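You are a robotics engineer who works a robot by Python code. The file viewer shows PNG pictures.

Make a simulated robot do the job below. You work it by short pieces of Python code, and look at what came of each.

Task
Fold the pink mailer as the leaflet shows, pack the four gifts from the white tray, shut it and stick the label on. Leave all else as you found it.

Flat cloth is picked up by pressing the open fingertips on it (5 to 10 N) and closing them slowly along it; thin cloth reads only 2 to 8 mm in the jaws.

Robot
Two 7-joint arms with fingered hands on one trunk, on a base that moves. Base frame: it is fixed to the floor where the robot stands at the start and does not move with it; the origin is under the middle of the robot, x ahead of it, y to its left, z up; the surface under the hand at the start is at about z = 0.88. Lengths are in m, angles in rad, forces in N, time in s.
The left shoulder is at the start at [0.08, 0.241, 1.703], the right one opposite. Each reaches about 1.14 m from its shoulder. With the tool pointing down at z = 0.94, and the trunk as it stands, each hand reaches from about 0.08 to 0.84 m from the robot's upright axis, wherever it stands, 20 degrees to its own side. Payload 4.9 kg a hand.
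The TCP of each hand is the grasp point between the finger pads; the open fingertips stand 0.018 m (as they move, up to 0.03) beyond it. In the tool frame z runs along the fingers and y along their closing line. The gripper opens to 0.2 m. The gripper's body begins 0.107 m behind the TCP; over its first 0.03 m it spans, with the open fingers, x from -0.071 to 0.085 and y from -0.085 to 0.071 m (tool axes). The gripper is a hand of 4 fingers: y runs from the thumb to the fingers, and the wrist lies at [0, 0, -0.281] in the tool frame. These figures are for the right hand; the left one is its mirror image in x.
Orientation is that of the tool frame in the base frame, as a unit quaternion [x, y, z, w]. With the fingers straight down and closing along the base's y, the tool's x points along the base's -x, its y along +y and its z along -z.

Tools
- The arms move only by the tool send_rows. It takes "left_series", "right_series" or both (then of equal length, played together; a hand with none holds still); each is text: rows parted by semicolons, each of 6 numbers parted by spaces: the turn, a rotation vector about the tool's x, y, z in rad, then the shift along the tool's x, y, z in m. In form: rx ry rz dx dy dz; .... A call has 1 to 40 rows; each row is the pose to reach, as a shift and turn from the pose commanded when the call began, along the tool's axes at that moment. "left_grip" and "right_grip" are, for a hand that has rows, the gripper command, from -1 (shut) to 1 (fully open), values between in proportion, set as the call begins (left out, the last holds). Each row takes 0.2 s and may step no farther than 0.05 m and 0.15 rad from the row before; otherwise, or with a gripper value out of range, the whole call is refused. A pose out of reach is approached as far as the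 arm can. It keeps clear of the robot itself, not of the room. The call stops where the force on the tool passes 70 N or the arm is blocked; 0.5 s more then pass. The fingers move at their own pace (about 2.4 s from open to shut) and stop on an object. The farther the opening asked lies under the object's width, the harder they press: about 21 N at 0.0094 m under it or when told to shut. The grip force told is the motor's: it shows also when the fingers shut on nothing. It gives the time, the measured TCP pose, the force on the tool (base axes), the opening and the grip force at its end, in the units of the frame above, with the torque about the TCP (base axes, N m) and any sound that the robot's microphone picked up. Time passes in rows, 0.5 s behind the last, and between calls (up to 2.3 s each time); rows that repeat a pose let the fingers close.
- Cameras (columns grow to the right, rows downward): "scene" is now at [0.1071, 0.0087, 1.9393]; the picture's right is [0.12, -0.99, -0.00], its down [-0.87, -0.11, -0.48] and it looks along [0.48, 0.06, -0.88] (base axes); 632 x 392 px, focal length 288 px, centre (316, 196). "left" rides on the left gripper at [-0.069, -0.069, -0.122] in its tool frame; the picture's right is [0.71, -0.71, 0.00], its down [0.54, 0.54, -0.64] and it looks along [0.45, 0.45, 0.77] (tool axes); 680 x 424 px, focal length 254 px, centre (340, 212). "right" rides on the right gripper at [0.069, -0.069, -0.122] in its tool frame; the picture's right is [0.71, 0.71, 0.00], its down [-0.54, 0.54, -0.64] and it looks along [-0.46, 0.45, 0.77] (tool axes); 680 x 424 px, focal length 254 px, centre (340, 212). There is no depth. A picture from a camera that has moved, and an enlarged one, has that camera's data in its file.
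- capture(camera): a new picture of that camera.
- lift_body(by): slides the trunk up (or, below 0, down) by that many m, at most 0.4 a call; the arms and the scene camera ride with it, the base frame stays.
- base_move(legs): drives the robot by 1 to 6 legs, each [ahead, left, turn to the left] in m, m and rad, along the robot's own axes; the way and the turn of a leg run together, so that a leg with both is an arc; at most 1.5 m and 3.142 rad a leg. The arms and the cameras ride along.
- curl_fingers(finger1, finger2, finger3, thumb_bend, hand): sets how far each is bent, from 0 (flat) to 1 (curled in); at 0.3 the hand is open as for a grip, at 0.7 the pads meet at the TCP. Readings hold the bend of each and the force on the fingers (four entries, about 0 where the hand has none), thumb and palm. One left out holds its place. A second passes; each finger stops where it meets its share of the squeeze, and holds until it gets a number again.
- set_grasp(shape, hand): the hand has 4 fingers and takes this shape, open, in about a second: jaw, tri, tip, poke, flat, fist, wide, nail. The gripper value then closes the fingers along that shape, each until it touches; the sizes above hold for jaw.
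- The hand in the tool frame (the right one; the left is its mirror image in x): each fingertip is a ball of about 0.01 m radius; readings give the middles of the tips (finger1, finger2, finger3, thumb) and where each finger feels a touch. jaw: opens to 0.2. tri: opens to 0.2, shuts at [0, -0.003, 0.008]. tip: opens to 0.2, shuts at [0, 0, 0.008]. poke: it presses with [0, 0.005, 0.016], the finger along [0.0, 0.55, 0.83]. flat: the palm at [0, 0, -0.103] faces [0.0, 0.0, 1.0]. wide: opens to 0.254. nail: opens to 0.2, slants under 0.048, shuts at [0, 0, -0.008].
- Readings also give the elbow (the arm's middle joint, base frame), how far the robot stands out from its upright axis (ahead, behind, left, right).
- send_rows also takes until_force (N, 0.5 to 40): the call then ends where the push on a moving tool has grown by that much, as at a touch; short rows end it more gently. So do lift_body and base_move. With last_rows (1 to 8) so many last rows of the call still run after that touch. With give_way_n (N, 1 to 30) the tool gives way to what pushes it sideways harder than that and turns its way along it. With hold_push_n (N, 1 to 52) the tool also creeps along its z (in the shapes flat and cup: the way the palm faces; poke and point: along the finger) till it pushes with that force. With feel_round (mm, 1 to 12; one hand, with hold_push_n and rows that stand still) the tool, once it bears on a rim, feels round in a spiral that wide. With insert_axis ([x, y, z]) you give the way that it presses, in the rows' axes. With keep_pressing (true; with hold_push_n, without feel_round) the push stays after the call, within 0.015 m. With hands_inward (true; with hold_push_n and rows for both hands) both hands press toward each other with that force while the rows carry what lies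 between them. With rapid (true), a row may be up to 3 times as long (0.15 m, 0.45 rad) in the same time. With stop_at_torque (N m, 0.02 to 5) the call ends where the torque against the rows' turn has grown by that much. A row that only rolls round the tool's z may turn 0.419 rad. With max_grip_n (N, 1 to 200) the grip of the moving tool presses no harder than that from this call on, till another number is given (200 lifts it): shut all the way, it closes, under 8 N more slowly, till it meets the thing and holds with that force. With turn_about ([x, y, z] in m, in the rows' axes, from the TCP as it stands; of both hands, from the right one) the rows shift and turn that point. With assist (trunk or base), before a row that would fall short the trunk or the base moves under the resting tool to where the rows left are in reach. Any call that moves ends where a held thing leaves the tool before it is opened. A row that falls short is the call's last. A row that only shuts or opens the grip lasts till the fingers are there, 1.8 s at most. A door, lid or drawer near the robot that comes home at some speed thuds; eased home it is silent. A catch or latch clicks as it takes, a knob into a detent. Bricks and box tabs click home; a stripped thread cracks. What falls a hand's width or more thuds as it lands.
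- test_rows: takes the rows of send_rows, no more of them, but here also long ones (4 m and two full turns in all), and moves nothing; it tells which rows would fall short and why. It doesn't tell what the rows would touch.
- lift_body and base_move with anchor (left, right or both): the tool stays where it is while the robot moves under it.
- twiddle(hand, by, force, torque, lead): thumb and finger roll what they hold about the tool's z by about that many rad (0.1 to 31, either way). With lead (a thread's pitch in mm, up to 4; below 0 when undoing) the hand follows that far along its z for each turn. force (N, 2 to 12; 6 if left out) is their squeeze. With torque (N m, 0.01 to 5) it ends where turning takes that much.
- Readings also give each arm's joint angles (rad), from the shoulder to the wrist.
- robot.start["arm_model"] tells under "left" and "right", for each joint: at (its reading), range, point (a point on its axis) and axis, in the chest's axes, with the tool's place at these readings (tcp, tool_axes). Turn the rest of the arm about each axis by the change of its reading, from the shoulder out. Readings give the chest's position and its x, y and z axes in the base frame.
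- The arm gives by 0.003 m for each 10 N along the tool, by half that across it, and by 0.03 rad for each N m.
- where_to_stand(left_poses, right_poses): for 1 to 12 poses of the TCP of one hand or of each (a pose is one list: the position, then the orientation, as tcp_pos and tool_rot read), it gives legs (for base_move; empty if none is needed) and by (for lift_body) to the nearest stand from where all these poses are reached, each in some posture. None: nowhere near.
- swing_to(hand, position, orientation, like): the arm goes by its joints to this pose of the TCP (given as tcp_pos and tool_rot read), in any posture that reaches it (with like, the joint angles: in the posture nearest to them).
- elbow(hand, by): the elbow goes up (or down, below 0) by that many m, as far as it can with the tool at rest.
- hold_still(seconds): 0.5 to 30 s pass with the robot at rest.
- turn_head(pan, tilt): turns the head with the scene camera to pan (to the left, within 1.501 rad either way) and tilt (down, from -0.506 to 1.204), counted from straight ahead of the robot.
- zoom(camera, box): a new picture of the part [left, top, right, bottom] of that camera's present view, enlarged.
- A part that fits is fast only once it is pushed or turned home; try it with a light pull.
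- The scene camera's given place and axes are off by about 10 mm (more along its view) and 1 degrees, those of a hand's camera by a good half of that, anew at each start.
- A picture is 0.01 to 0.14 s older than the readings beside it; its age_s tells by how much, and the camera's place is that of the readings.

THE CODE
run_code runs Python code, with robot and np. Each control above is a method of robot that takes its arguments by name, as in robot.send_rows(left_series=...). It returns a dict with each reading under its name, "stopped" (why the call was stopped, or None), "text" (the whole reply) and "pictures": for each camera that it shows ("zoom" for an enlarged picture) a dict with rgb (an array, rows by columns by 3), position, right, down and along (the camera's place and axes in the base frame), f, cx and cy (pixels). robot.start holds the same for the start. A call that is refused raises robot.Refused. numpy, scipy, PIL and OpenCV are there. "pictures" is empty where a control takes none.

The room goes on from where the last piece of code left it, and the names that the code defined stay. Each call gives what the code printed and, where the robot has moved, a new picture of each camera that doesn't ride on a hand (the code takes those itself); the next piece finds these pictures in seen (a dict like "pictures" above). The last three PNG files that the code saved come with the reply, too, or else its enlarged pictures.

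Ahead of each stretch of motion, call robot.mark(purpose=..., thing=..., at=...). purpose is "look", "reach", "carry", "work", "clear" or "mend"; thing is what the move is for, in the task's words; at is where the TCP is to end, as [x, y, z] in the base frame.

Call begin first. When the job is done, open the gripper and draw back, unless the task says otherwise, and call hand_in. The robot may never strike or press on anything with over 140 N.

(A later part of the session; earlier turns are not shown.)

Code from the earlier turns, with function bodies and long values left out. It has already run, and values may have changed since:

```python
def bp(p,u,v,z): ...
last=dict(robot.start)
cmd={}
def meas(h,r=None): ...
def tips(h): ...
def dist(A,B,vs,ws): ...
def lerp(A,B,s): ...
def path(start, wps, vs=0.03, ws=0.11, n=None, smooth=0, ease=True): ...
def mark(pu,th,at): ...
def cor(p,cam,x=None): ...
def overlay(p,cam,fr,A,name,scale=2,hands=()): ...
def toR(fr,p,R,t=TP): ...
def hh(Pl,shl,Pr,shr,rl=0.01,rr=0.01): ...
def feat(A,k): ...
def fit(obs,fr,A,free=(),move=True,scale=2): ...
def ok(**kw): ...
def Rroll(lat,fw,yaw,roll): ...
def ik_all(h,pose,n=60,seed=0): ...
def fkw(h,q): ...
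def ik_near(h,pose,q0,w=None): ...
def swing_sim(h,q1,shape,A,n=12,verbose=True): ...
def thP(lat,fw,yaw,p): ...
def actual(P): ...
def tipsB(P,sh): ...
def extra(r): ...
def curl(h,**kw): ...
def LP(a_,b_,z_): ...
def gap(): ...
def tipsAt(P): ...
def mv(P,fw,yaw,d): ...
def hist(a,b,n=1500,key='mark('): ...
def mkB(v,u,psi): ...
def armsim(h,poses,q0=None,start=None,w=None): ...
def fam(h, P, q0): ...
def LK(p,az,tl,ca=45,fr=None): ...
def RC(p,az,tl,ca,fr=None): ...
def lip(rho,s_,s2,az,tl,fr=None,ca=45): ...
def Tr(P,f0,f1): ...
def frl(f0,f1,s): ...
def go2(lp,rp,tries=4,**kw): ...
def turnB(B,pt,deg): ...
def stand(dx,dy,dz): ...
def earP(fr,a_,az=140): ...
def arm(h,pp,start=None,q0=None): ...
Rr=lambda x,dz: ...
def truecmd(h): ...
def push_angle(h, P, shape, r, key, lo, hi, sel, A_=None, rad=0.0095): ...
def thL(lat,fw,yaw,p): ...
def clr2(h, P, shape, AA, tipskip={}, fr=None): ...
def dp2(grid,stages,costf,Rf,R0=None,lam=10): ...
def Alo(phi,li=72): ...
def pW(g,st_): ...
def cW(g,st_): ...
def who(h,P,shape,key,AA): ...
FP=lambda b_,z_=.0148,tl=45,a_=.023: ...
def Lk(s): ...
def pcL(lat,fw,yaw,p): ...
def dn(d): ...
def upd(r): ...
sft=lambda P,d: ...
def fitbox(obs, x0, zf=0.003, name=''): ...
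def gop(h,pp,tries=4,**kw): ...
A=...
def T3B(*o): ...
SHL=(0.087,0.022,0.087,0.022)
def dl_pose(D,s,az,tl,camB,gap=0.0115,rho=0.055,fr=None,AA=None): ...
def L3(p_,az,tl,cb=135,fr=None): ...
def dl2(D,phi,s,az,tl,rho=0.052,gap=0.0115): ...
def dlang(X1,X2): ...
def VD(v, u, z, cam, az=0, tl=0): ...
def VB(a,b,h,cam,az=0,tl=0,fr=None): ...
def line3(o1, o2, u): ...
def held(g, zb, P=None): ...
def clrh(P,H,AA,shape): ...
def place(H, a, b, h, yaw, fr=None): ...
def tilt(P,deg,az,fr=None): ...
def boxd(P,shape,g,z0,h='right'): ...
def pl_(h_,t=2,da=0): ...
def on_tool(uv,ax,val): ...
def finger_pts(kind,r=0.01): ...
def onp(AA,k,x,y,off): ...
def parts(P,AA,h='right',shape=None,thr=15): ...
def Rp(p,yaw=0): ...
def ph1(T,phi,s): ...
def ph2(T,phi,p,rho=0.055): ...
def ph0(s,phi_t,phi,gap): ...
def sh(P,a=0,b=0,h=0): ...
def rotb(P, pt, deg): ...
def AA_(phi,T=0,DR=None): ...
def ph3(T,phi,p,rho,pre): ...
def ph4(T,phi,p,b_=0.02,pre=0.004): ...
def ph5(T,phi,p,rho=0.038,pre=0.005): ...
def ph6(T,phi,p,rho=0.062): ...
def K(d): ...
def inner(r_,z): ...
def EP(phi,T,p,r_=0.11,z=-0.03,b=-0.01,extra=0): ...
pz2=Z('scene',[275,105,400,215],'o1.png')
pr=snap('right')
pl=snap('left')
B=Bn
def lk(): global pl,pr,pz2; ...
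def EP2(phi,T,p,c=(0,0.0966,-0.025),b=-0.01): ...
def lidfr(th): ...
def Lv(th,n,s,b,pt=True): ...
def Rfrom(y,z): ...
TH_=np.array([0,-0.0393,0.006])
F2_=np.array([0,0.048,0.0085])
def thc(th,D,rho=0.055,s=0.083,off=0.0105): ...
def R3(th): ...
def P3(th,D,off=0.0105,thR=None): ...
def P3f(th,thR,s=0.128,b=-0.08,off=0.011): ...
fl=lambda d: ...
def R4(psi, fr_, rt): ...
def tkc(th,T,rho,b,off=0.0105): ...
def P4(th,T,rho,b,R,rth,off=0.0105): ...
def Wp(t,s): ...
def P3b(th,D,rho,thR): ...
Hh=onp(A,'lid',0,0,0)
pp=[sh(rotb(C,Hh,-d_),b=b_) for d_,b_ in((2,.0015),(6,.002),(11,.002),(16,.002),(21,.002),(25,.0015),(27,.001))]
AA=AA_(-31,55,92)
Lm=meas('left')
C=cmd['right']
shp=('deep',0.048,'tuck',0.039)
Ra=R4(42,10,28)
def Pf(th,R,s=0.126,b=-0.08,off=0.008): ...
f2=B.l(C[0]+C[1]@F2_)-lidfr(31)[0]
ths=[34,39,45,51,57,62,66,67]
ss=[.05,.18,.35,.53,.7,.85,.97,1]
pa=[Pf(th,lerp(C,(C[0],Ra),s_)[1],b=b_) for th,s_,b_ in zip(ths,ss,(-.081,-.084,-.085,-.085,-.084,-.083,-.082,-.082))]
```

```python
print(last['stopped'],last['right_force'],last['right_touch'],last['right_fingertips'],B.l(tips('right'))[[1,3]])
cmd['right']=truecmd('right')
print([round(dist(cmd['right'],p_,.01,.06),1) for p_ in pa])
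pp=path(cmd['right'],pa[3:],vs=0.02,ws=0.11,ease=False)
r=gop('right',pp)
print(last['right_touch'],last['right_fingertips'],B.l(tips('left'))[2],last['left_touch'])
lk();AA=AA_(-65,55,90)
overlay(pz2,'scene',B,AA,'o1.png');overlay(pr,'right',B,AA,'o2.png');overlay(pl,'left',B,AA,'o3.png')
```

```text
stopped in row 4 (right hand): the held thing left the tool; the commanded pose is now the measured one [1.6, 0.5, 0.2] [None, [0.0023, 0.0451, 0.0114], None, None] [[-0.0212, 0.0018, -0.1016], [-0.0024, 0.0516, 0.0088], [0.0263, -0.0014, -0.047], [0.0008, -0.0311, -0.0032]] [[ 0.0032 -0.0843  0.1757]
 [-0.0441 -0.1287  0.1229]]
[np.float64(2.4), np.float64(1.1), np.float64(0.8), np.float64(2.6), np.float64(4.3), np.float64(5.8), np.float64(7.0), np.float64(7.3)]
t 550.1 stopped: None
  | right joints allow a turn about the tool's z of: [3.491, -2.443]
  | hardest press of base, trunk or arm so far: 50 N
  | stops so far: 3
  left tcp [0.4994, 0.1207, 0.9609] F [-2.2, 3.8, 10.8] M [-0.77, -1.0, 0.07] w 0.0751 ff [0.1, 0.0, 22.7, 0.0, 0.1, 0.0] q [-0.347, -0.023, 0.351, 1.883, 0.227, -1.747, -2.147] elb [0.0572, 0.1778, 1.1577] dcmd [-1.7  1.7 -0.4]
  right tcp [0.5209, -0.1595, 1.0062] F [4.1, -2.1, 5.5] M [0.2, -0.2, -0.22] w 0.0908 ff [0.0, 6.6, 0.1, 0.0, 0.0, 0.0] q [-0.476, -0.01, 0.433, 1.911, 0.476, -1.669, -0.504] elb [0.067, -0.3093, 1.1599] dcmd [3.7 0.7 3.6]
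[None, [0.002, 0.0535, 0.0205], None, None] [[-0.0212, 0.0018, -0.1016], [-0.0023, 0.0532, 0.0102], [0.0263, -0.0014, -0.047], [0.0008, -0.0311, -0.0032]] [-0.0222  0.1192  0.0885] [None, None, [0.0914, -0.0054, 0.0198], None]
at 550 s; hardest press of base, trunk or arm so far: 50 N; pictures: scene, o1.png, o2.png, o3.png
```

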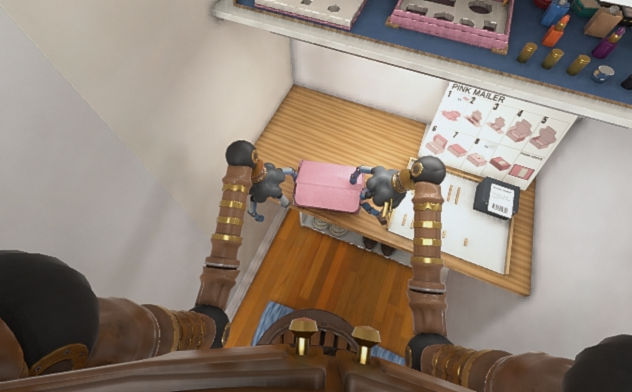

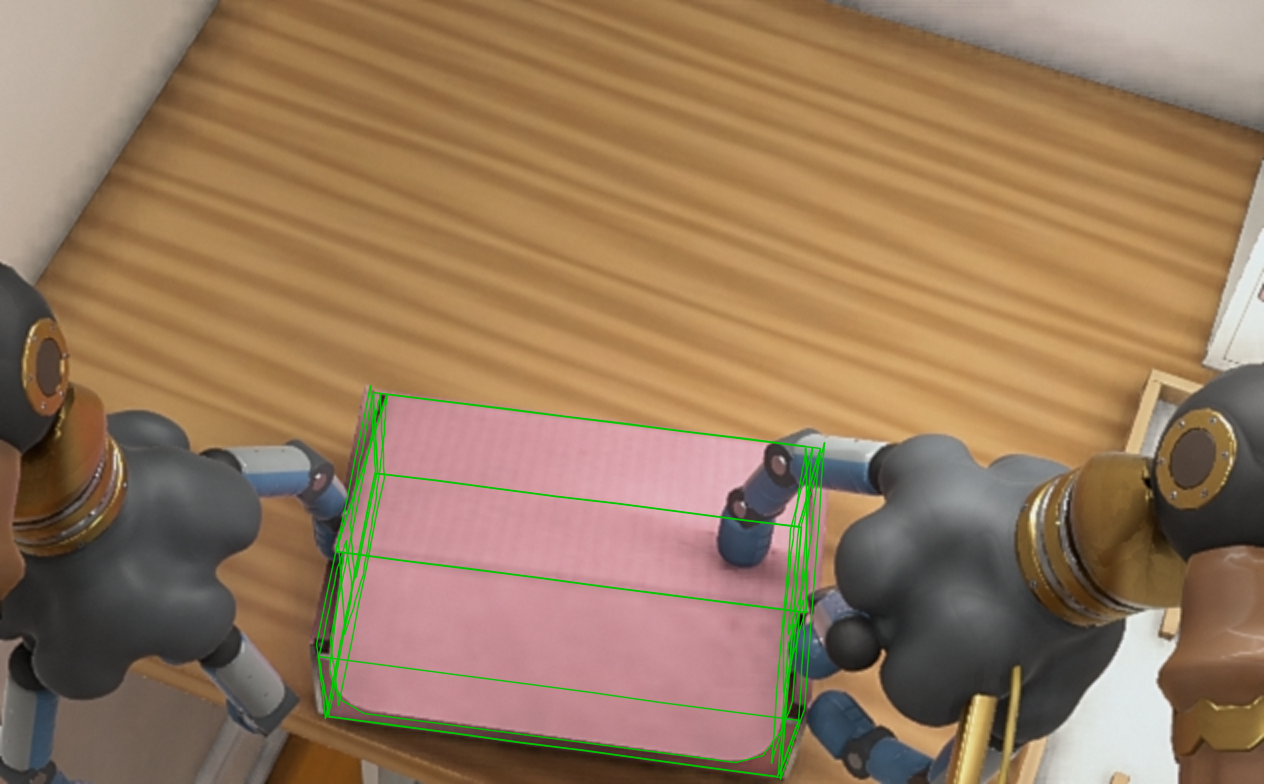

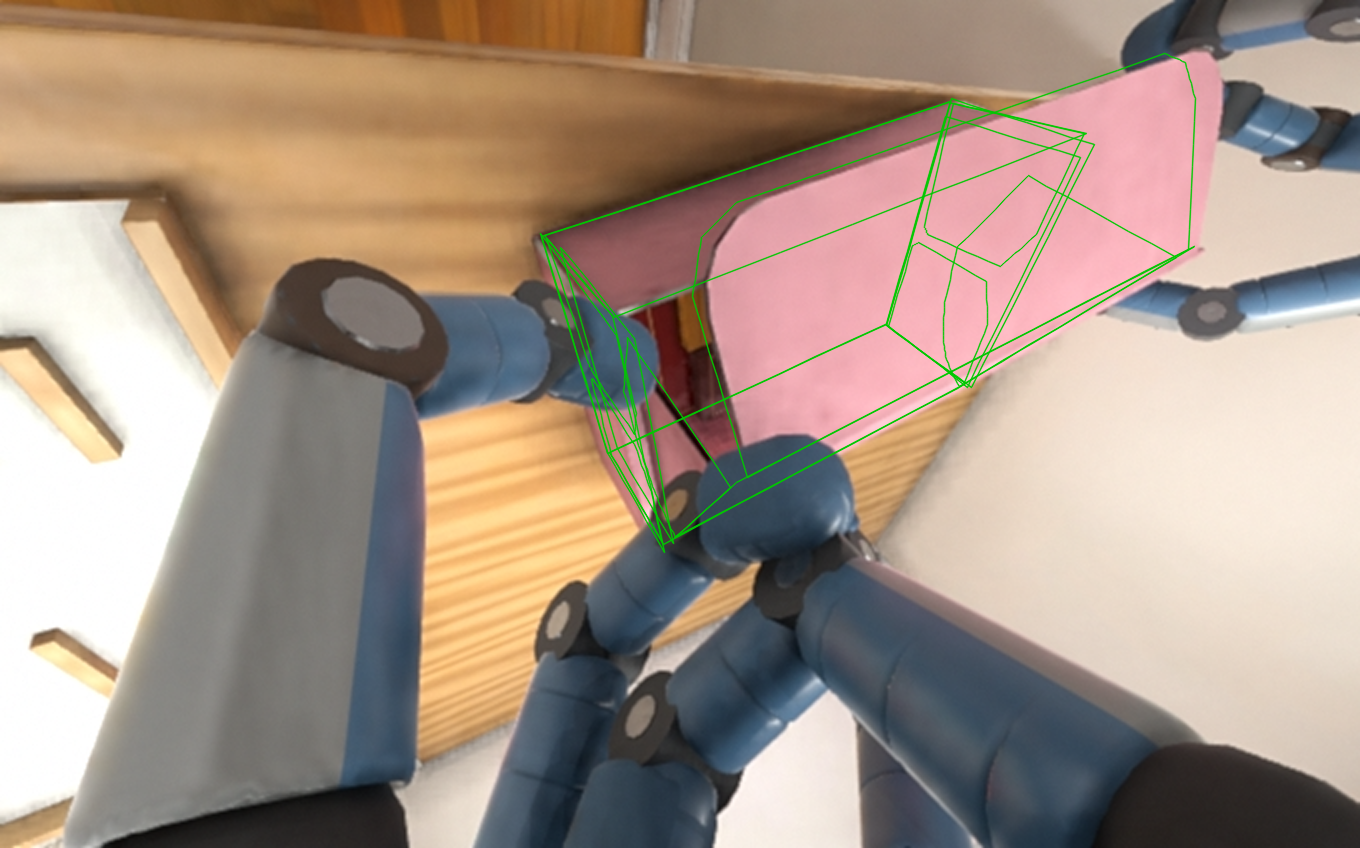

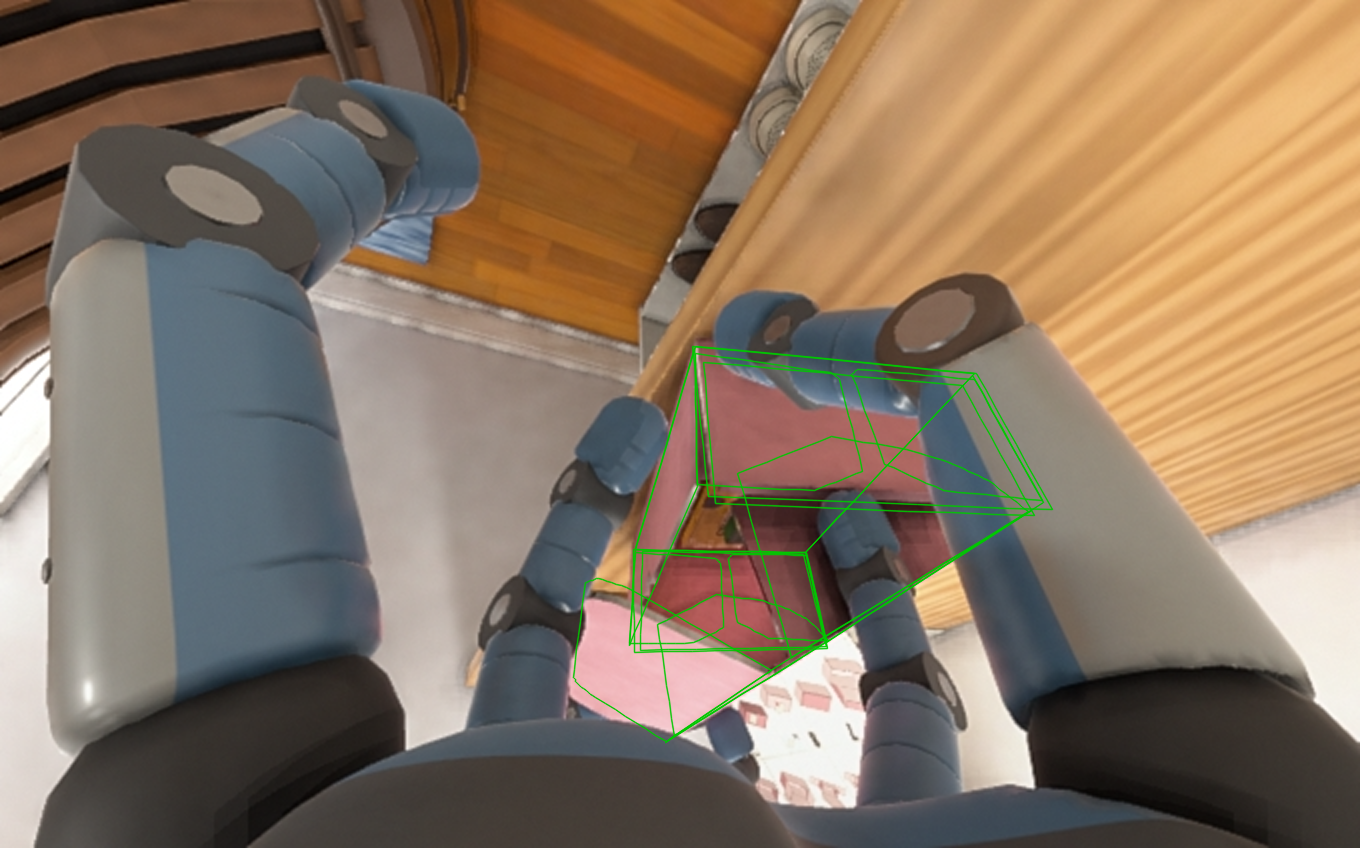

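```python
C=cmd['right'];R4s=R4(10,15,15)
Ph=toR(B,np.array([-0.062,0.035,0.255]),R4s,np.array([0,-0.07,0.008]))
W=[Pf(th,Ra,b=-0.082,off=0.010) for th in(58,48,38,28)]
W+=[sh(Pf(24,lerp((C[0],Ra),Ph,0.1)[1],b=-0.082,off=0.012),h=0.045)]
W+=[toR(B,np.array([-0.045,-0.115,0.25]),lerp((C[0],Ra),Ph,0.45)[1],TH_),Ph]
pp=path(C,W,vs=0.025,ws=0.11,smooth=1)
for i,P in enumerate(pp):
    print(i,B.l(P[0]+P[1]@TH_),{k:v for k,v in fl(parts(P,AA_(-24,53,89),shape=shp,thr=14)).items()} if i>4 else '',hh(meas('left'),SHL,P,shp))
arm('right',pp);print(ok(right=pp))
```

```text
0 [-0.0938 -0.1287  0.1103]  185
1 [-0.0812 -0.1287  0.1259]  188
2 [-0.0641 -0.1287  0.1417]  193
3 [-0.0477 -0.1284  0.1568]  198
4 [-0.0377 -0.1275  0.1757]  205
5 [-0.0346 -0.1256  0.1981] {'shelf': 40.0} 212
6 [-0.037  -0.1219  0.2211] {'T:th18': 4.8} 221
7 [-0.0415 -0.1132  0.2402] {'T:th18': 3.4} 225
8 [-0.0432 -0.0958  0.2505] {'T:th18': 10.5} 219
9 [-0.042  -0.0724  0.2544] {} 203
10 [-0.0401 -0.0477  0.2569] {} 180
11 [-0.0382 -0.023   0.2594] {} 158
12 [-0.0362  0.0018  0.262 ] {} 137
13 [-0.0345  0.0232  0.2641] {} 119
14 [-0.0332  0.0377  0.2656] {} 107
right err 0.0000 j6 -1.96 -1.75 j7 -0.52 0.26 j5 0.02 0.46 j4min 1.86 elb x> 0.15 |y|> 0.12 u [0.6  0.73] wrist x> 0.55 wrist u [0.41 0.62]
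every row is in reach
at 550 s; hardest press of base, trunk or arm so far: 50 N; pictures: scene
```

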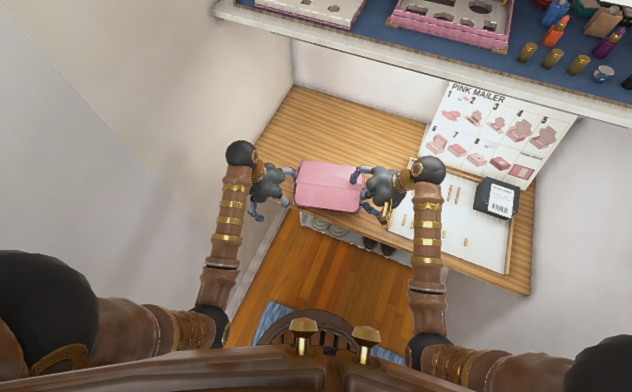

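```python
W=[Pf(th,Ra,b=-0.082,off=0.010) for th in(58,48,38,30)]
W+=[sh(Pf(28,R4(40,16,26),b=-0.082,off=0.012),h=0.02)]
pp=path(C,W,vs=0.022,ws=0.11,smooth=1)
mark('clear','lid of the pink mailer',pp[-1][0])
r=gop('right',pp)
print(last['right_touch'],last['right_fingertips'],B.l(tips('left'))[2],last['left_touch'])
lk();AA=AA_(-40,53,89)
overlay(pz2,'scene',B,AA,'o1.png');overlay(pr,'right',B,AA,'o2.png');overlay(pl,'left',B,AA,'o3.png')
```

```text
t 551.8 stopped: None
  | right joints allow a turn about the tool's z of: [3.491, -2.443]
  | hardest press of base, trunk or arm so far: 50 N
  | stops so far: 3
  left tcp [0.4995, 0.1192, 0.9614] F [-2.3, 0.5, 9.5] M [-0.47, -0.7, 0.03] w 0.0751 ff [0.0, 0.1, 9.4, 0.1, 0.1, 0.0] q [-0.349, -0.019, 0.349, 1.881, 0.218, -1.754, -2.143] elb [0.0612, 0.1786, 1.1572] dcmd [-1.6  0.2  0.1]
  right tcp [0.5827, -0.1578, 1.0812] F [0.3, -0.1, -0.1] M [-0.02, 0.01, 0.03] w 0.0908 ff [0.0, 0.0, 0.0, 0.1, 0.0, 0.1] q [-0.452, 0.141, 0.426, 1.943, 0.375, -1.768, -0.485] elb [0.1293, -0.279, 1.1678] dcmd [1.3 1.9 0.6]
[None, [0.002, 0.0535, 0.0205], None, None] [[-0.0212, 0.0018, -0.1016], [0.0092, 0.0402, 0.0081], [0.0263, -0.0014, -0.047], [0.0008, -0.0311, -0.0032]] [-0.0222  0.1181  0.0892] [None, None, [0.0916, -0.0061, 0.0181], None]
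at 552 s; hardest press of base, trunk or arm so far: 50 N; pictures: scene, o1.png, o2.png, o3.png
```

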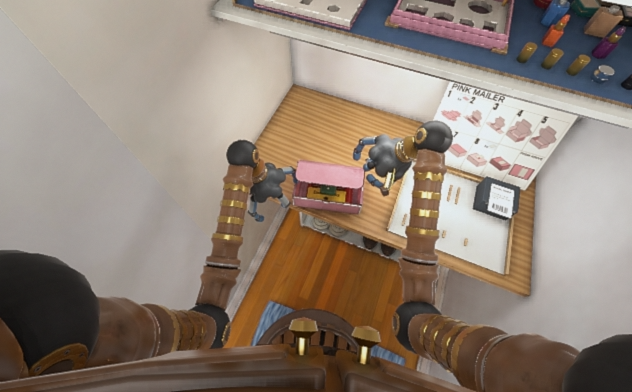

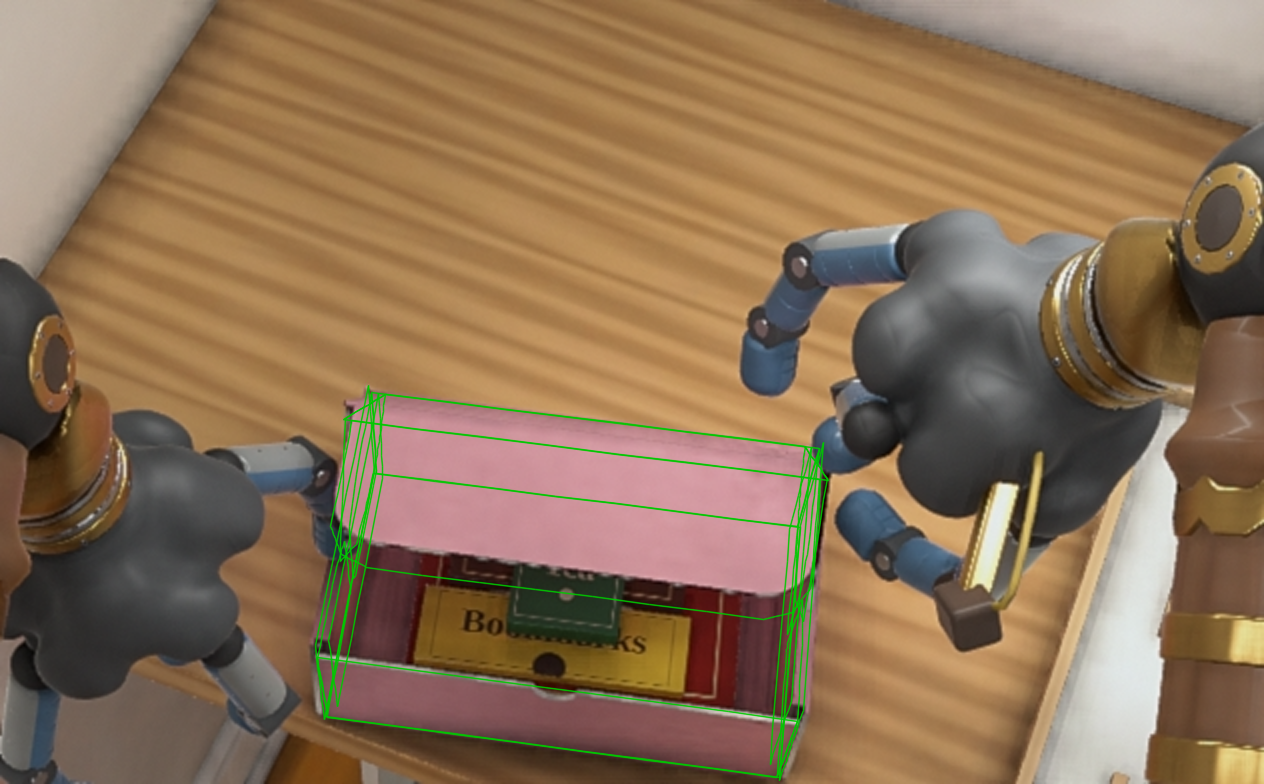

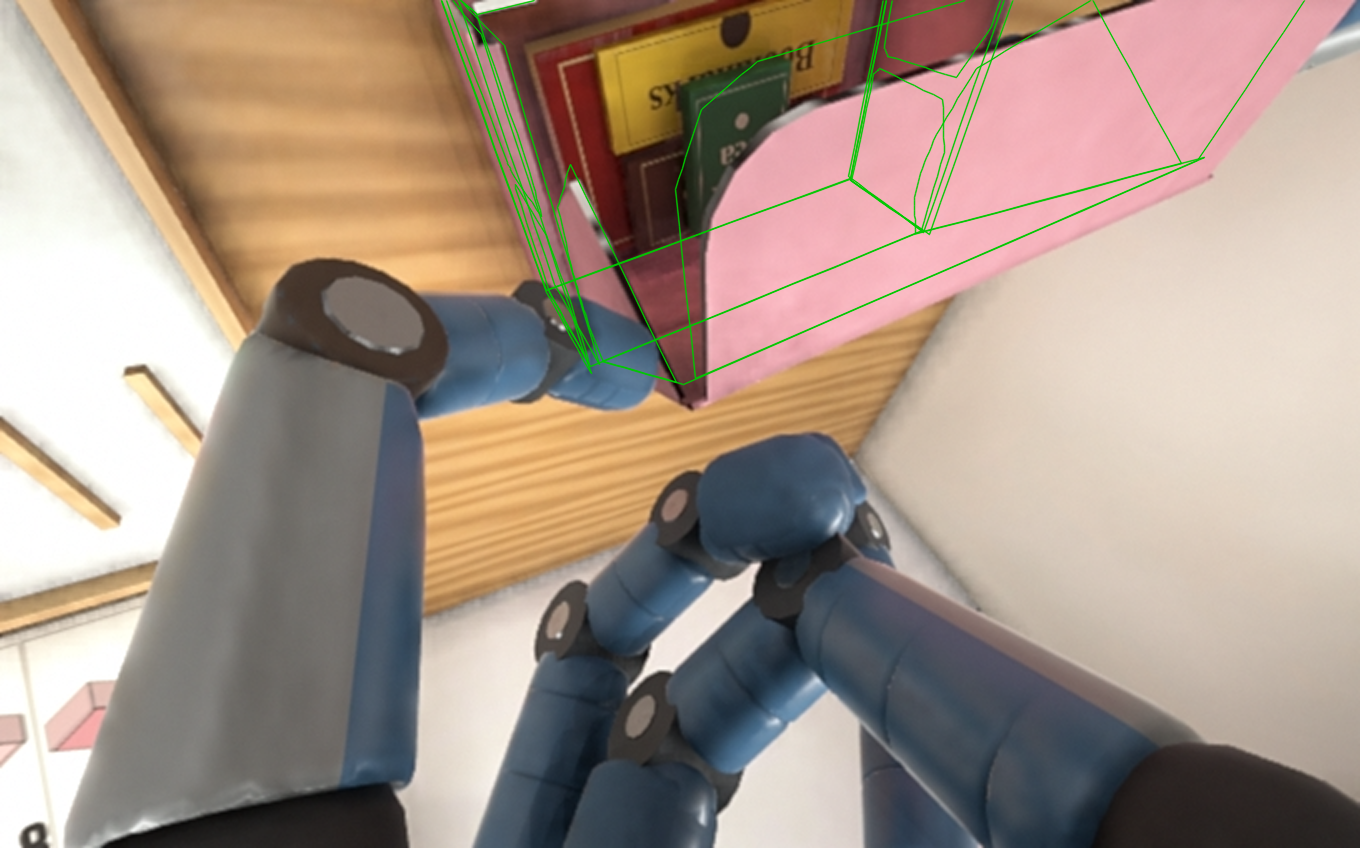

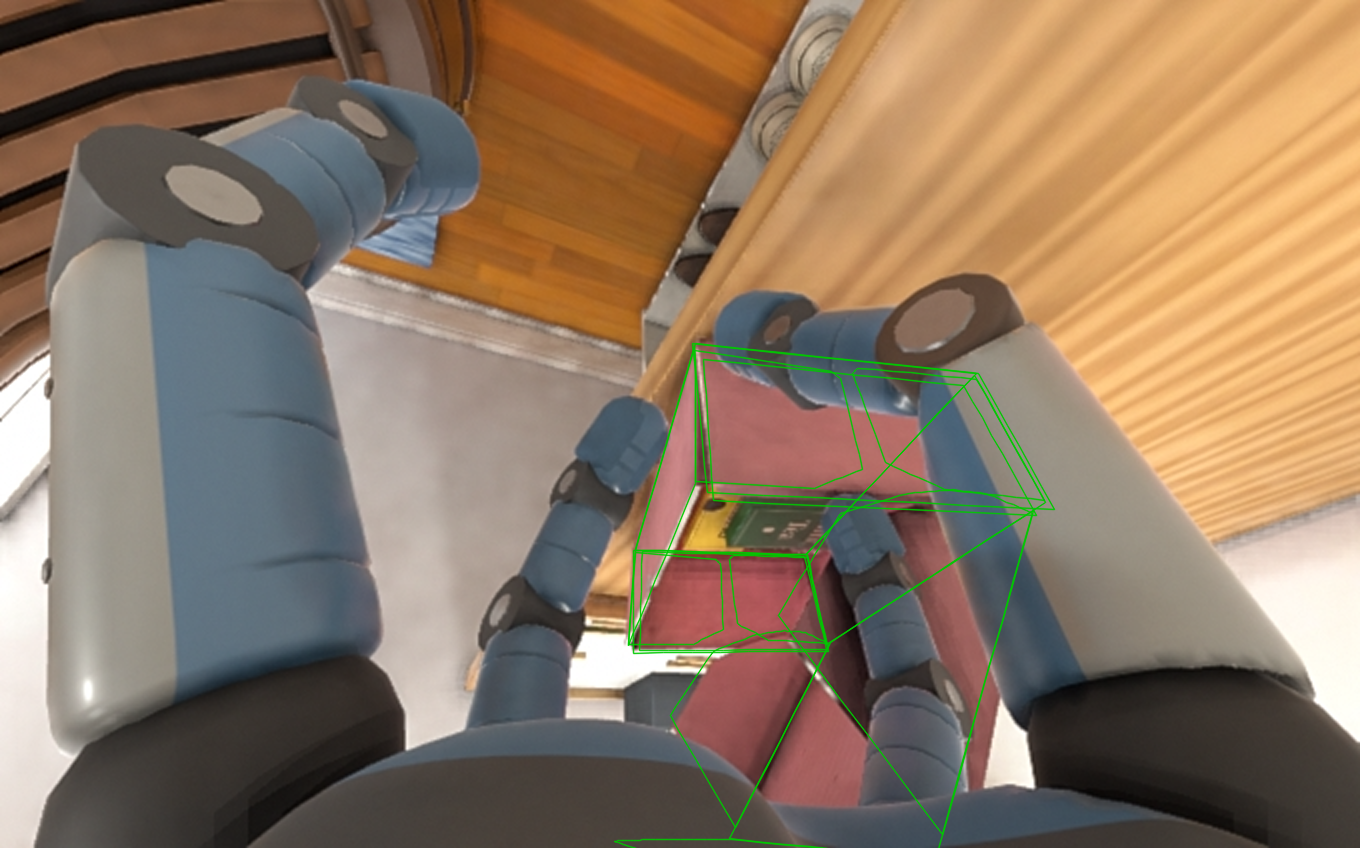

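```python
obs=[(pz2,'scene',K({'lid2':(346,402),'T3':(770,596),'F2':(316,655),'F1':(803,720),'base3':(318,716),'base0':(785,778)})),(pr,'right',K({'lid1':(690,407),'lid2':(1212,178),'DR5':(574,183)})),(pl,'left',K({'F2':(698,485),'F1':(634,648),'base3':(697,343)}))]
Bn,An=fit(obs,B,dict(A,lid=36,T=53,DR=89),free=('lid','T','DR','F'))
print(B.l(Bn.o),np.degrees(Bn.yaw-B.yaw))
overlay(pz2,'scene',Bn,An,'o1.png');overlay(pr,'right',Bn,An,'o2.png')
print('front top',feat(An,('F',1)),feat(An,('F',2)))
```

```text
fit [ 0.1052 -0.3687  0.0015] yaw 14.1 {'lid': 37.4, 'T': 51.7, 'DR': 87.9, 'F': 87.6} rms 1.24
[-0.0007 -0.0002  0.    ] 0.10392406401144666
front top [-0.0797 -0.1175  0.0757] [-0.0797  0.1175  0.0757]
at 552 s; hardest press of base, trunk or arm so far: 50 N; pictures: o1.png, o2.png
```

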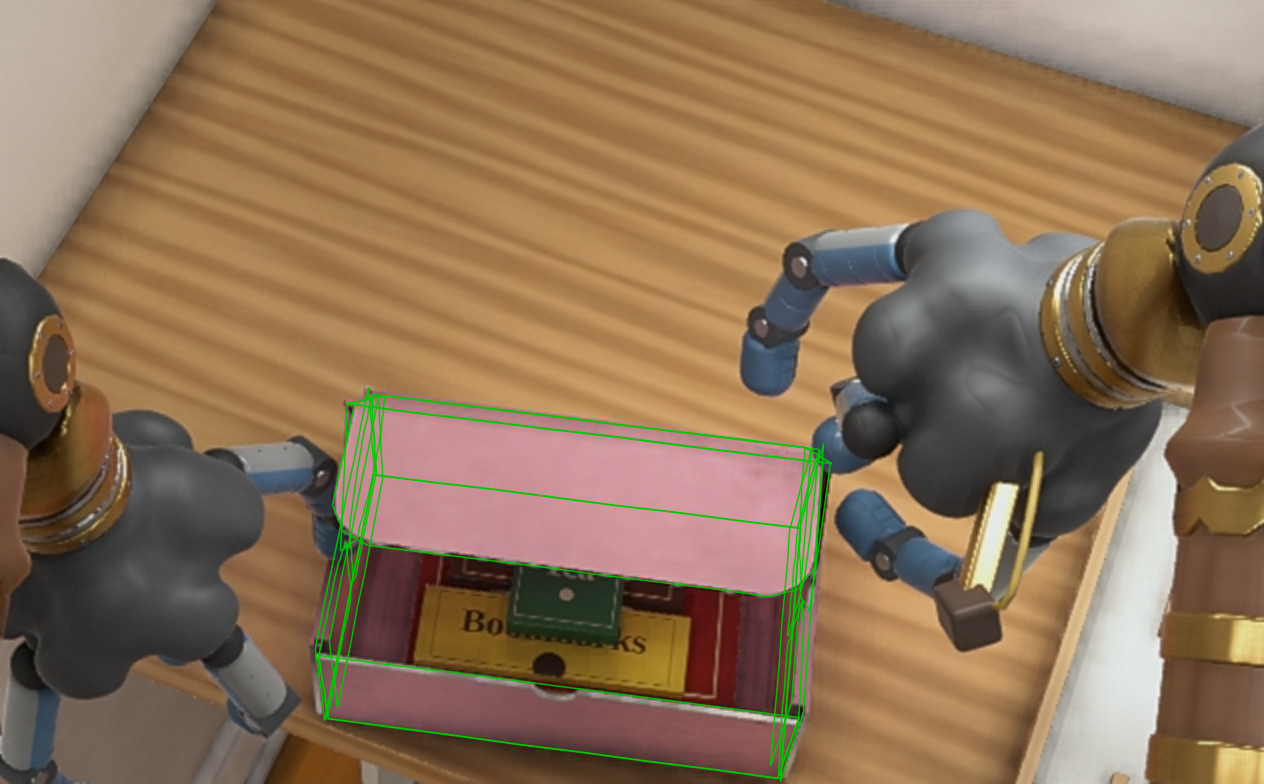

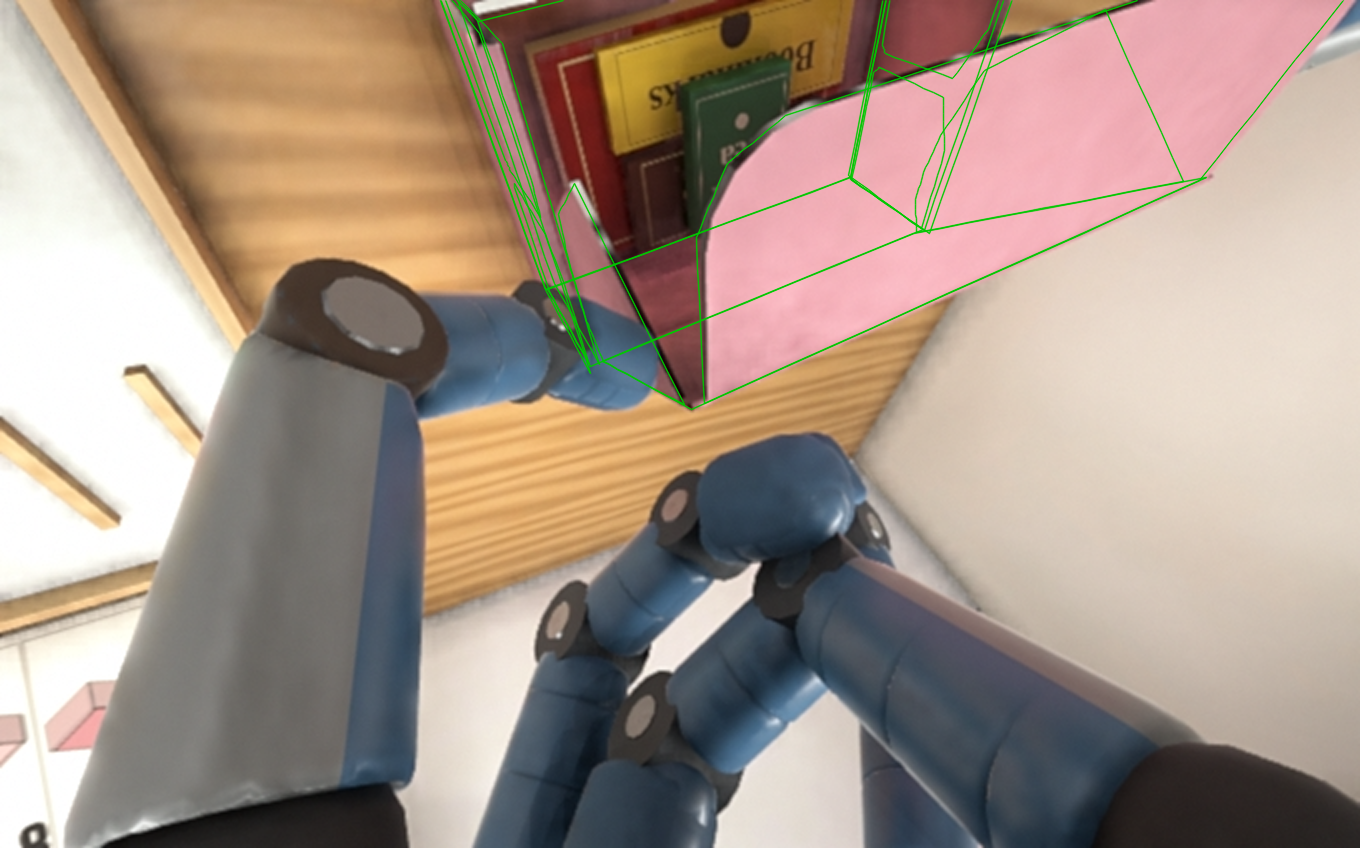

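```python
B=Bn;A.update(lid=37.4,T=51.7,DR=88,F=87.5)
ea=B.w(1,0,0)-B.w(0,0,0);eb=B.w(0,1,0)-B.w(0,0,0);RB=np.c_[ea,eb,[0,0,1.]]
q=cor(pz2,'scene');print('marks front',[B.l(bp(q,u/2,v/2,B.o[2]+0.021)) for u,v in((415,660),(683,697))])
shp4=('deep',0.024,'tuck',0.06);F24=np.array([0,0.024,0.008]);T24=np.array([0,-0.06,0.008])
Lm=meas('left')
S4=[(37,52,.057,.012),(40,56,.0565,.011),(45,63,.055,.010),(49,73,.053,.009),(51,84,.051,.008),(53,94,.049,.0075),(55,102,.048,.007),(57,105,.047,.007),(61,105,.047,.007),(65,104,.047,.007)]
for frs in([22]*10,[22,22,22,22,22,22,22,21,22,26]):
  pp4=[]
  for (th,T,rho,off),f_ in zip(S4,frs):
    P=P4(th,T,rho,0.035,R4(8,f_,13),0.06,off);pp4.append(P);f2=B.l(P[0]+P[1]@F24)-lidfr(th)[0]
    print(th,T,'th',B.l(P[0]+P[1]@T24),'f2',np.round([f2@v for v in lidfr(th)[1:]],3),fl(parts(P,AA_(-th,T,89),shape=shp4,thr=10)),hh(Lm,SHL,P,shp4))
  arm('right',path(cmd['right'],pp4,n=25))
```

```text
marks front [array([-0.0471,  0.0756,  0.021 ]), array([-0.0483, -0.064 ,  0.021 ])]
37 52 th [-0.0699  0.035   0.2085] f2 [-0.044  0.174  0.04 ] {'T:th18': 0.5} 87
40 56 th [-0.0766  0.035   0.1957] f2 [-0.039  0.166  0.04 ] {'T:th18': -0.5} 81
45 63 th [-0.0843  0.035   0.1743] f2 [-0.033  0.152  0.04 ] {'T:th18': -1.5} 70
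49 73 th [-0.0858  0.035   0.1537] f2 [-0.027  0.137  0.04 ] {'T:th18': -2.5} 60
51 84 th [-0.0811  0.035   0.1397] f2 [-0.024  0.124  0.04 ] {'T:th18': -3.5} 54
53 94 th [-0.0756  0.035   0.129 ] f2 [-0.023  0.112  0.04 ] {'T:th18': -3.9} 51
55 102 th [-0.0709  0.035   0.1203] f2 [-0.023  0.102  0.04 ] {'T:th18': -4.3} 49
57 105 th [-0.0698  0.035   0.1149] f2 [-0.022  0.097  0.04 ] {'T:th18': -4.3} 48
61 105 th [-0.0722  0.035   0.1046] f2 [-0.019  0.093  0.04 ] {'lid:f218': 7.3, 'T:th18': -4.3} 46
65 104 th [-0.0746  0.035   0.0943] f2 [-0.015  0.089  0.04 ] {'F:th18': 8.0, 'lid:f218': 3.4, 'T:th18': -4.3} 45
right err 0.0000 j6 -1.73 -1.47 j7 -0.27 0.38 j5 -0.03 0.29 j4min 1.79 elb x> 0.15 |y|> 0.16 u [0.65 0.7 ] wrist x> 0.5 wrist u [0.42 0.56]
37 52 th [-0.0699  0.035   0.2085] f2 [-0.044  0.174  0.04 ] {'T:th18': 0.5} 87
40 56 th [-0.0766  0.035   0.1957] f2 [-0.039  0.166  0.04 ] {'T:th18': -0.5} 81
45 63 th [-0.0843  0.035   0.1743] f2 [-0.033  0.152  0.04 ] {'T:th18': -1.5} 70
49 73 th [-0.0858  0.035   0.1537] f2 [-0.027  0.137  0.04 ] {'T:th18': -2.5} 60
51 84 th [-0.0811  0.035   0.1397] f2 [-0.024  0.124  0.04 ] {'T:th18': -3.5} 54
53 94 th [-0.0756  0.035   0.129 ] f2 [-0.023  0.112  0.04 ] {'T:th18': -3.9} 51
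55 102 th [-0.0709  0.035   0.1203] f2 [-0.023  0.102  0.04 ] {'T:th18': -4.3} 49
57 105 th [-0.0698  0.035   0.1149] f2 [-0.021  0.096  0.04 ] {'lid:f218': 10.0, 'T:th18': -4.3} 48
61 105 th [-0.0722  0.035   0.1046] f2 [-0.019  0.093  0.04 ] {'lid:f218': 7.3, 'T:th18': -4.3} 46
65 104 th [-0.0746  0.035   0.0943] f2 [-0.018  0.093  0.039] {'F:th18': 8.0, 'lid:f218': 7.2, 'T:th18': -4.3} 45
right err 0.0000 j6 -1.72 -1.41 j7 -0.26 0.41 j5 -0.05 0.29 j4min 1.83 elb x> 0.14 |y|> 0.16 u [0.66 0.7 ] wrist x> 0.49 wrist u [0.42 0.56]
at 552 s; hardest press of base, trunk or arm so far: 50 N; pictures: none, as the robot has not moved
```

```python
frs=[22,22,22,22,21,20,19,18]
pp4=[P4(th,T,rho,0.035,R4(8,f_,13),0.06,off) for (th,T,rho,off),f_ in zip(S4[:8],frs)]
C=cmd['right'];E=pp4[0];print(B.l(C[0]+C[1]@T24))
def Wq(t,s):return toR(B,np.array(t),lerp(C,E,s)[1],T24)
ap=path(C,[Wq((-0.06,-0.135,0.222),0.15),Wq((-0.064,-0.08,0.228),0.45),Wq((-0.068,0.015,0.226),0.93),sh(E,h=0.006)],vs=0.03,ws=0.11,smooth=1)
AA=AA_(-37,52,88);bad=False
for P in ap:
    d=fl(parts(P,AA,shape=shp4,thr=12));print(B.l(P[0]+P[1]@T24),d);bad|=any(v<3 for v in d.values())
assert not bad
mark('reach','tuck flap of the pink mailer',E[0])
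curl('right',finger2=0.64,thumb_bend=0.51)
r=gop('right',ap)
print(last['right_fingertips'])
mark('work','tuck flap of the pink mailer (tuck it in)',pp4[-1][0])
r=gop('right',path(cmd['right'],pp4,vs=0.012,ws=0.1,smooth=0))
print(last['right_touch'],last['right_fingertips'],B.l(tips('right'))[[1,3]],B.l(tips('left'))[2])
lk();AA=AA_(-57,105,89)
overlay(pz2,'scene',B,AA,'o1.png');overlay(pr,'right',B,AA,'o2.png');overlay(pl,'left',B,AA,'o3.png')
```

```text
[-0.0503 -0.1363  0.1638]
[-0.053  -0.1359  0.1795] {}
[-0.0567 -0.1334  0.201 ] {}
[-0.0603 -0.1214  0.2186] {}
[-0.0629 -0.0964  0.2258] {}
[-0.0648 -0.0659  0.2272] {}
[-0.0663 -0.0353  0.2271] {}
[-0.0676 -0.0052  0.2252] {}
[-0.0688  0.0196  0.2207] {}
[-0.0699  0.035   0.2145] {'T:th18': 6.5}
554.0 None [1.0, 0.64, 0.95, 0.51] [0.0, 0.0, 0.0, 0.0, 0.1, 0.1] [-0.4, -0.1, 0.9] [[0.0126, -0.0916, 0.2016], [-0.0443, -0.1331, 0.1711]] []
t 557.0 stopped: None
  | right joints allow a turn about the tool's z of: [2.793, -3.491]
  | hardest press of base, trunk or arm so far: 50 N
  | stops so far: 3
  left tcp [0.5011, 0.12, 0.9601] F [1.1, 0.5, 7.9] M [-0.48, -0.69, 0.1] w 0.0751 ff [0.0, 0.0, 9.2, 0.0, 0.0, 0.1] q [-0.347, -0.019, 0.349, 1.881, 0.22, -1.752, -2.145] elb [0.0605, 0.1767, 1.1565] dcmd [ 0.   1.  -1.2]
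  right tcp [0.5774, -0.0115, 1.1265] F [-0.2, 0.0, 0.3] M [-0.03, 0.02, -0.04] w 0.107 ff [0.1, 0.0, 0.1, 0.1, 0.1, 0.0] q [-0.75, 0.237, 0.297, 1.962, -0.045, -1.758, 0.332] elb [0.1441, -0.2207, 1.1782] dcmd [ 3.9  1.6 -1. ]
[[-0.0212, 0.0018, -0.1016], [0.0006, 0.0241, 0.0093], [0.0263, -0.0014, -0.047], [-0.0004, -0.0525, 0.0044]]
t 559.8 stopped: None
  | right joints allow a turn about the tool's z of: [2.793, -3.316]
  | hardest press of base, trunk or arm so far: 50 N
  | stops so far: 3
  left tcp [0.5002, 0.1197, 0.9607] F [0.2, 1.4, 9.8] M [-0.54, -0.79, 0.05] w 0.0751 ff [0.1, 0.0, 10.2, 0.0, 0.0, 0.0] q [-0.347, -0.019, 0.349, 1.878, 0.22, -1.751, -2.145] elb [0.0627, 0.1764, 1.153] dcmd [-0.9  0.7 -0.6]
  right tcp [0.5775, -0.0087, 1.0245] F [-4.5, -1.0, 2.2] M [0.01, 0.16, -0.06] w 0.1053 ff [0.0, 0.1, 0.1, 0.1, 4.9, 0.0] q [-0.733, 0.19, 0.297, 1.772, 0.009, -1.592, 0.337] elb [0.1295, -0.2349, 1.1739] dcmd [2.1 3.8 0.3]
[None, None, None, [-0.0002, -0.0479, 0.0056]] [[-0.0212, 0.0018, -0.1016], [0.0006, 0.0241, 0.0093], [0.0263, -0.0014, -0.047], [0.0005, -0.0541, 0.0015]] [[ 0.0119  0.0458  0.1409]
 [-0.0645  0.0382  0.1239]] [-0.0205  0.1195  0.0904]
at 561 s; hardest press of base, trunk or arm so far: 50 N; pictures: scene, o1.png, o2.png, o3.png
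```

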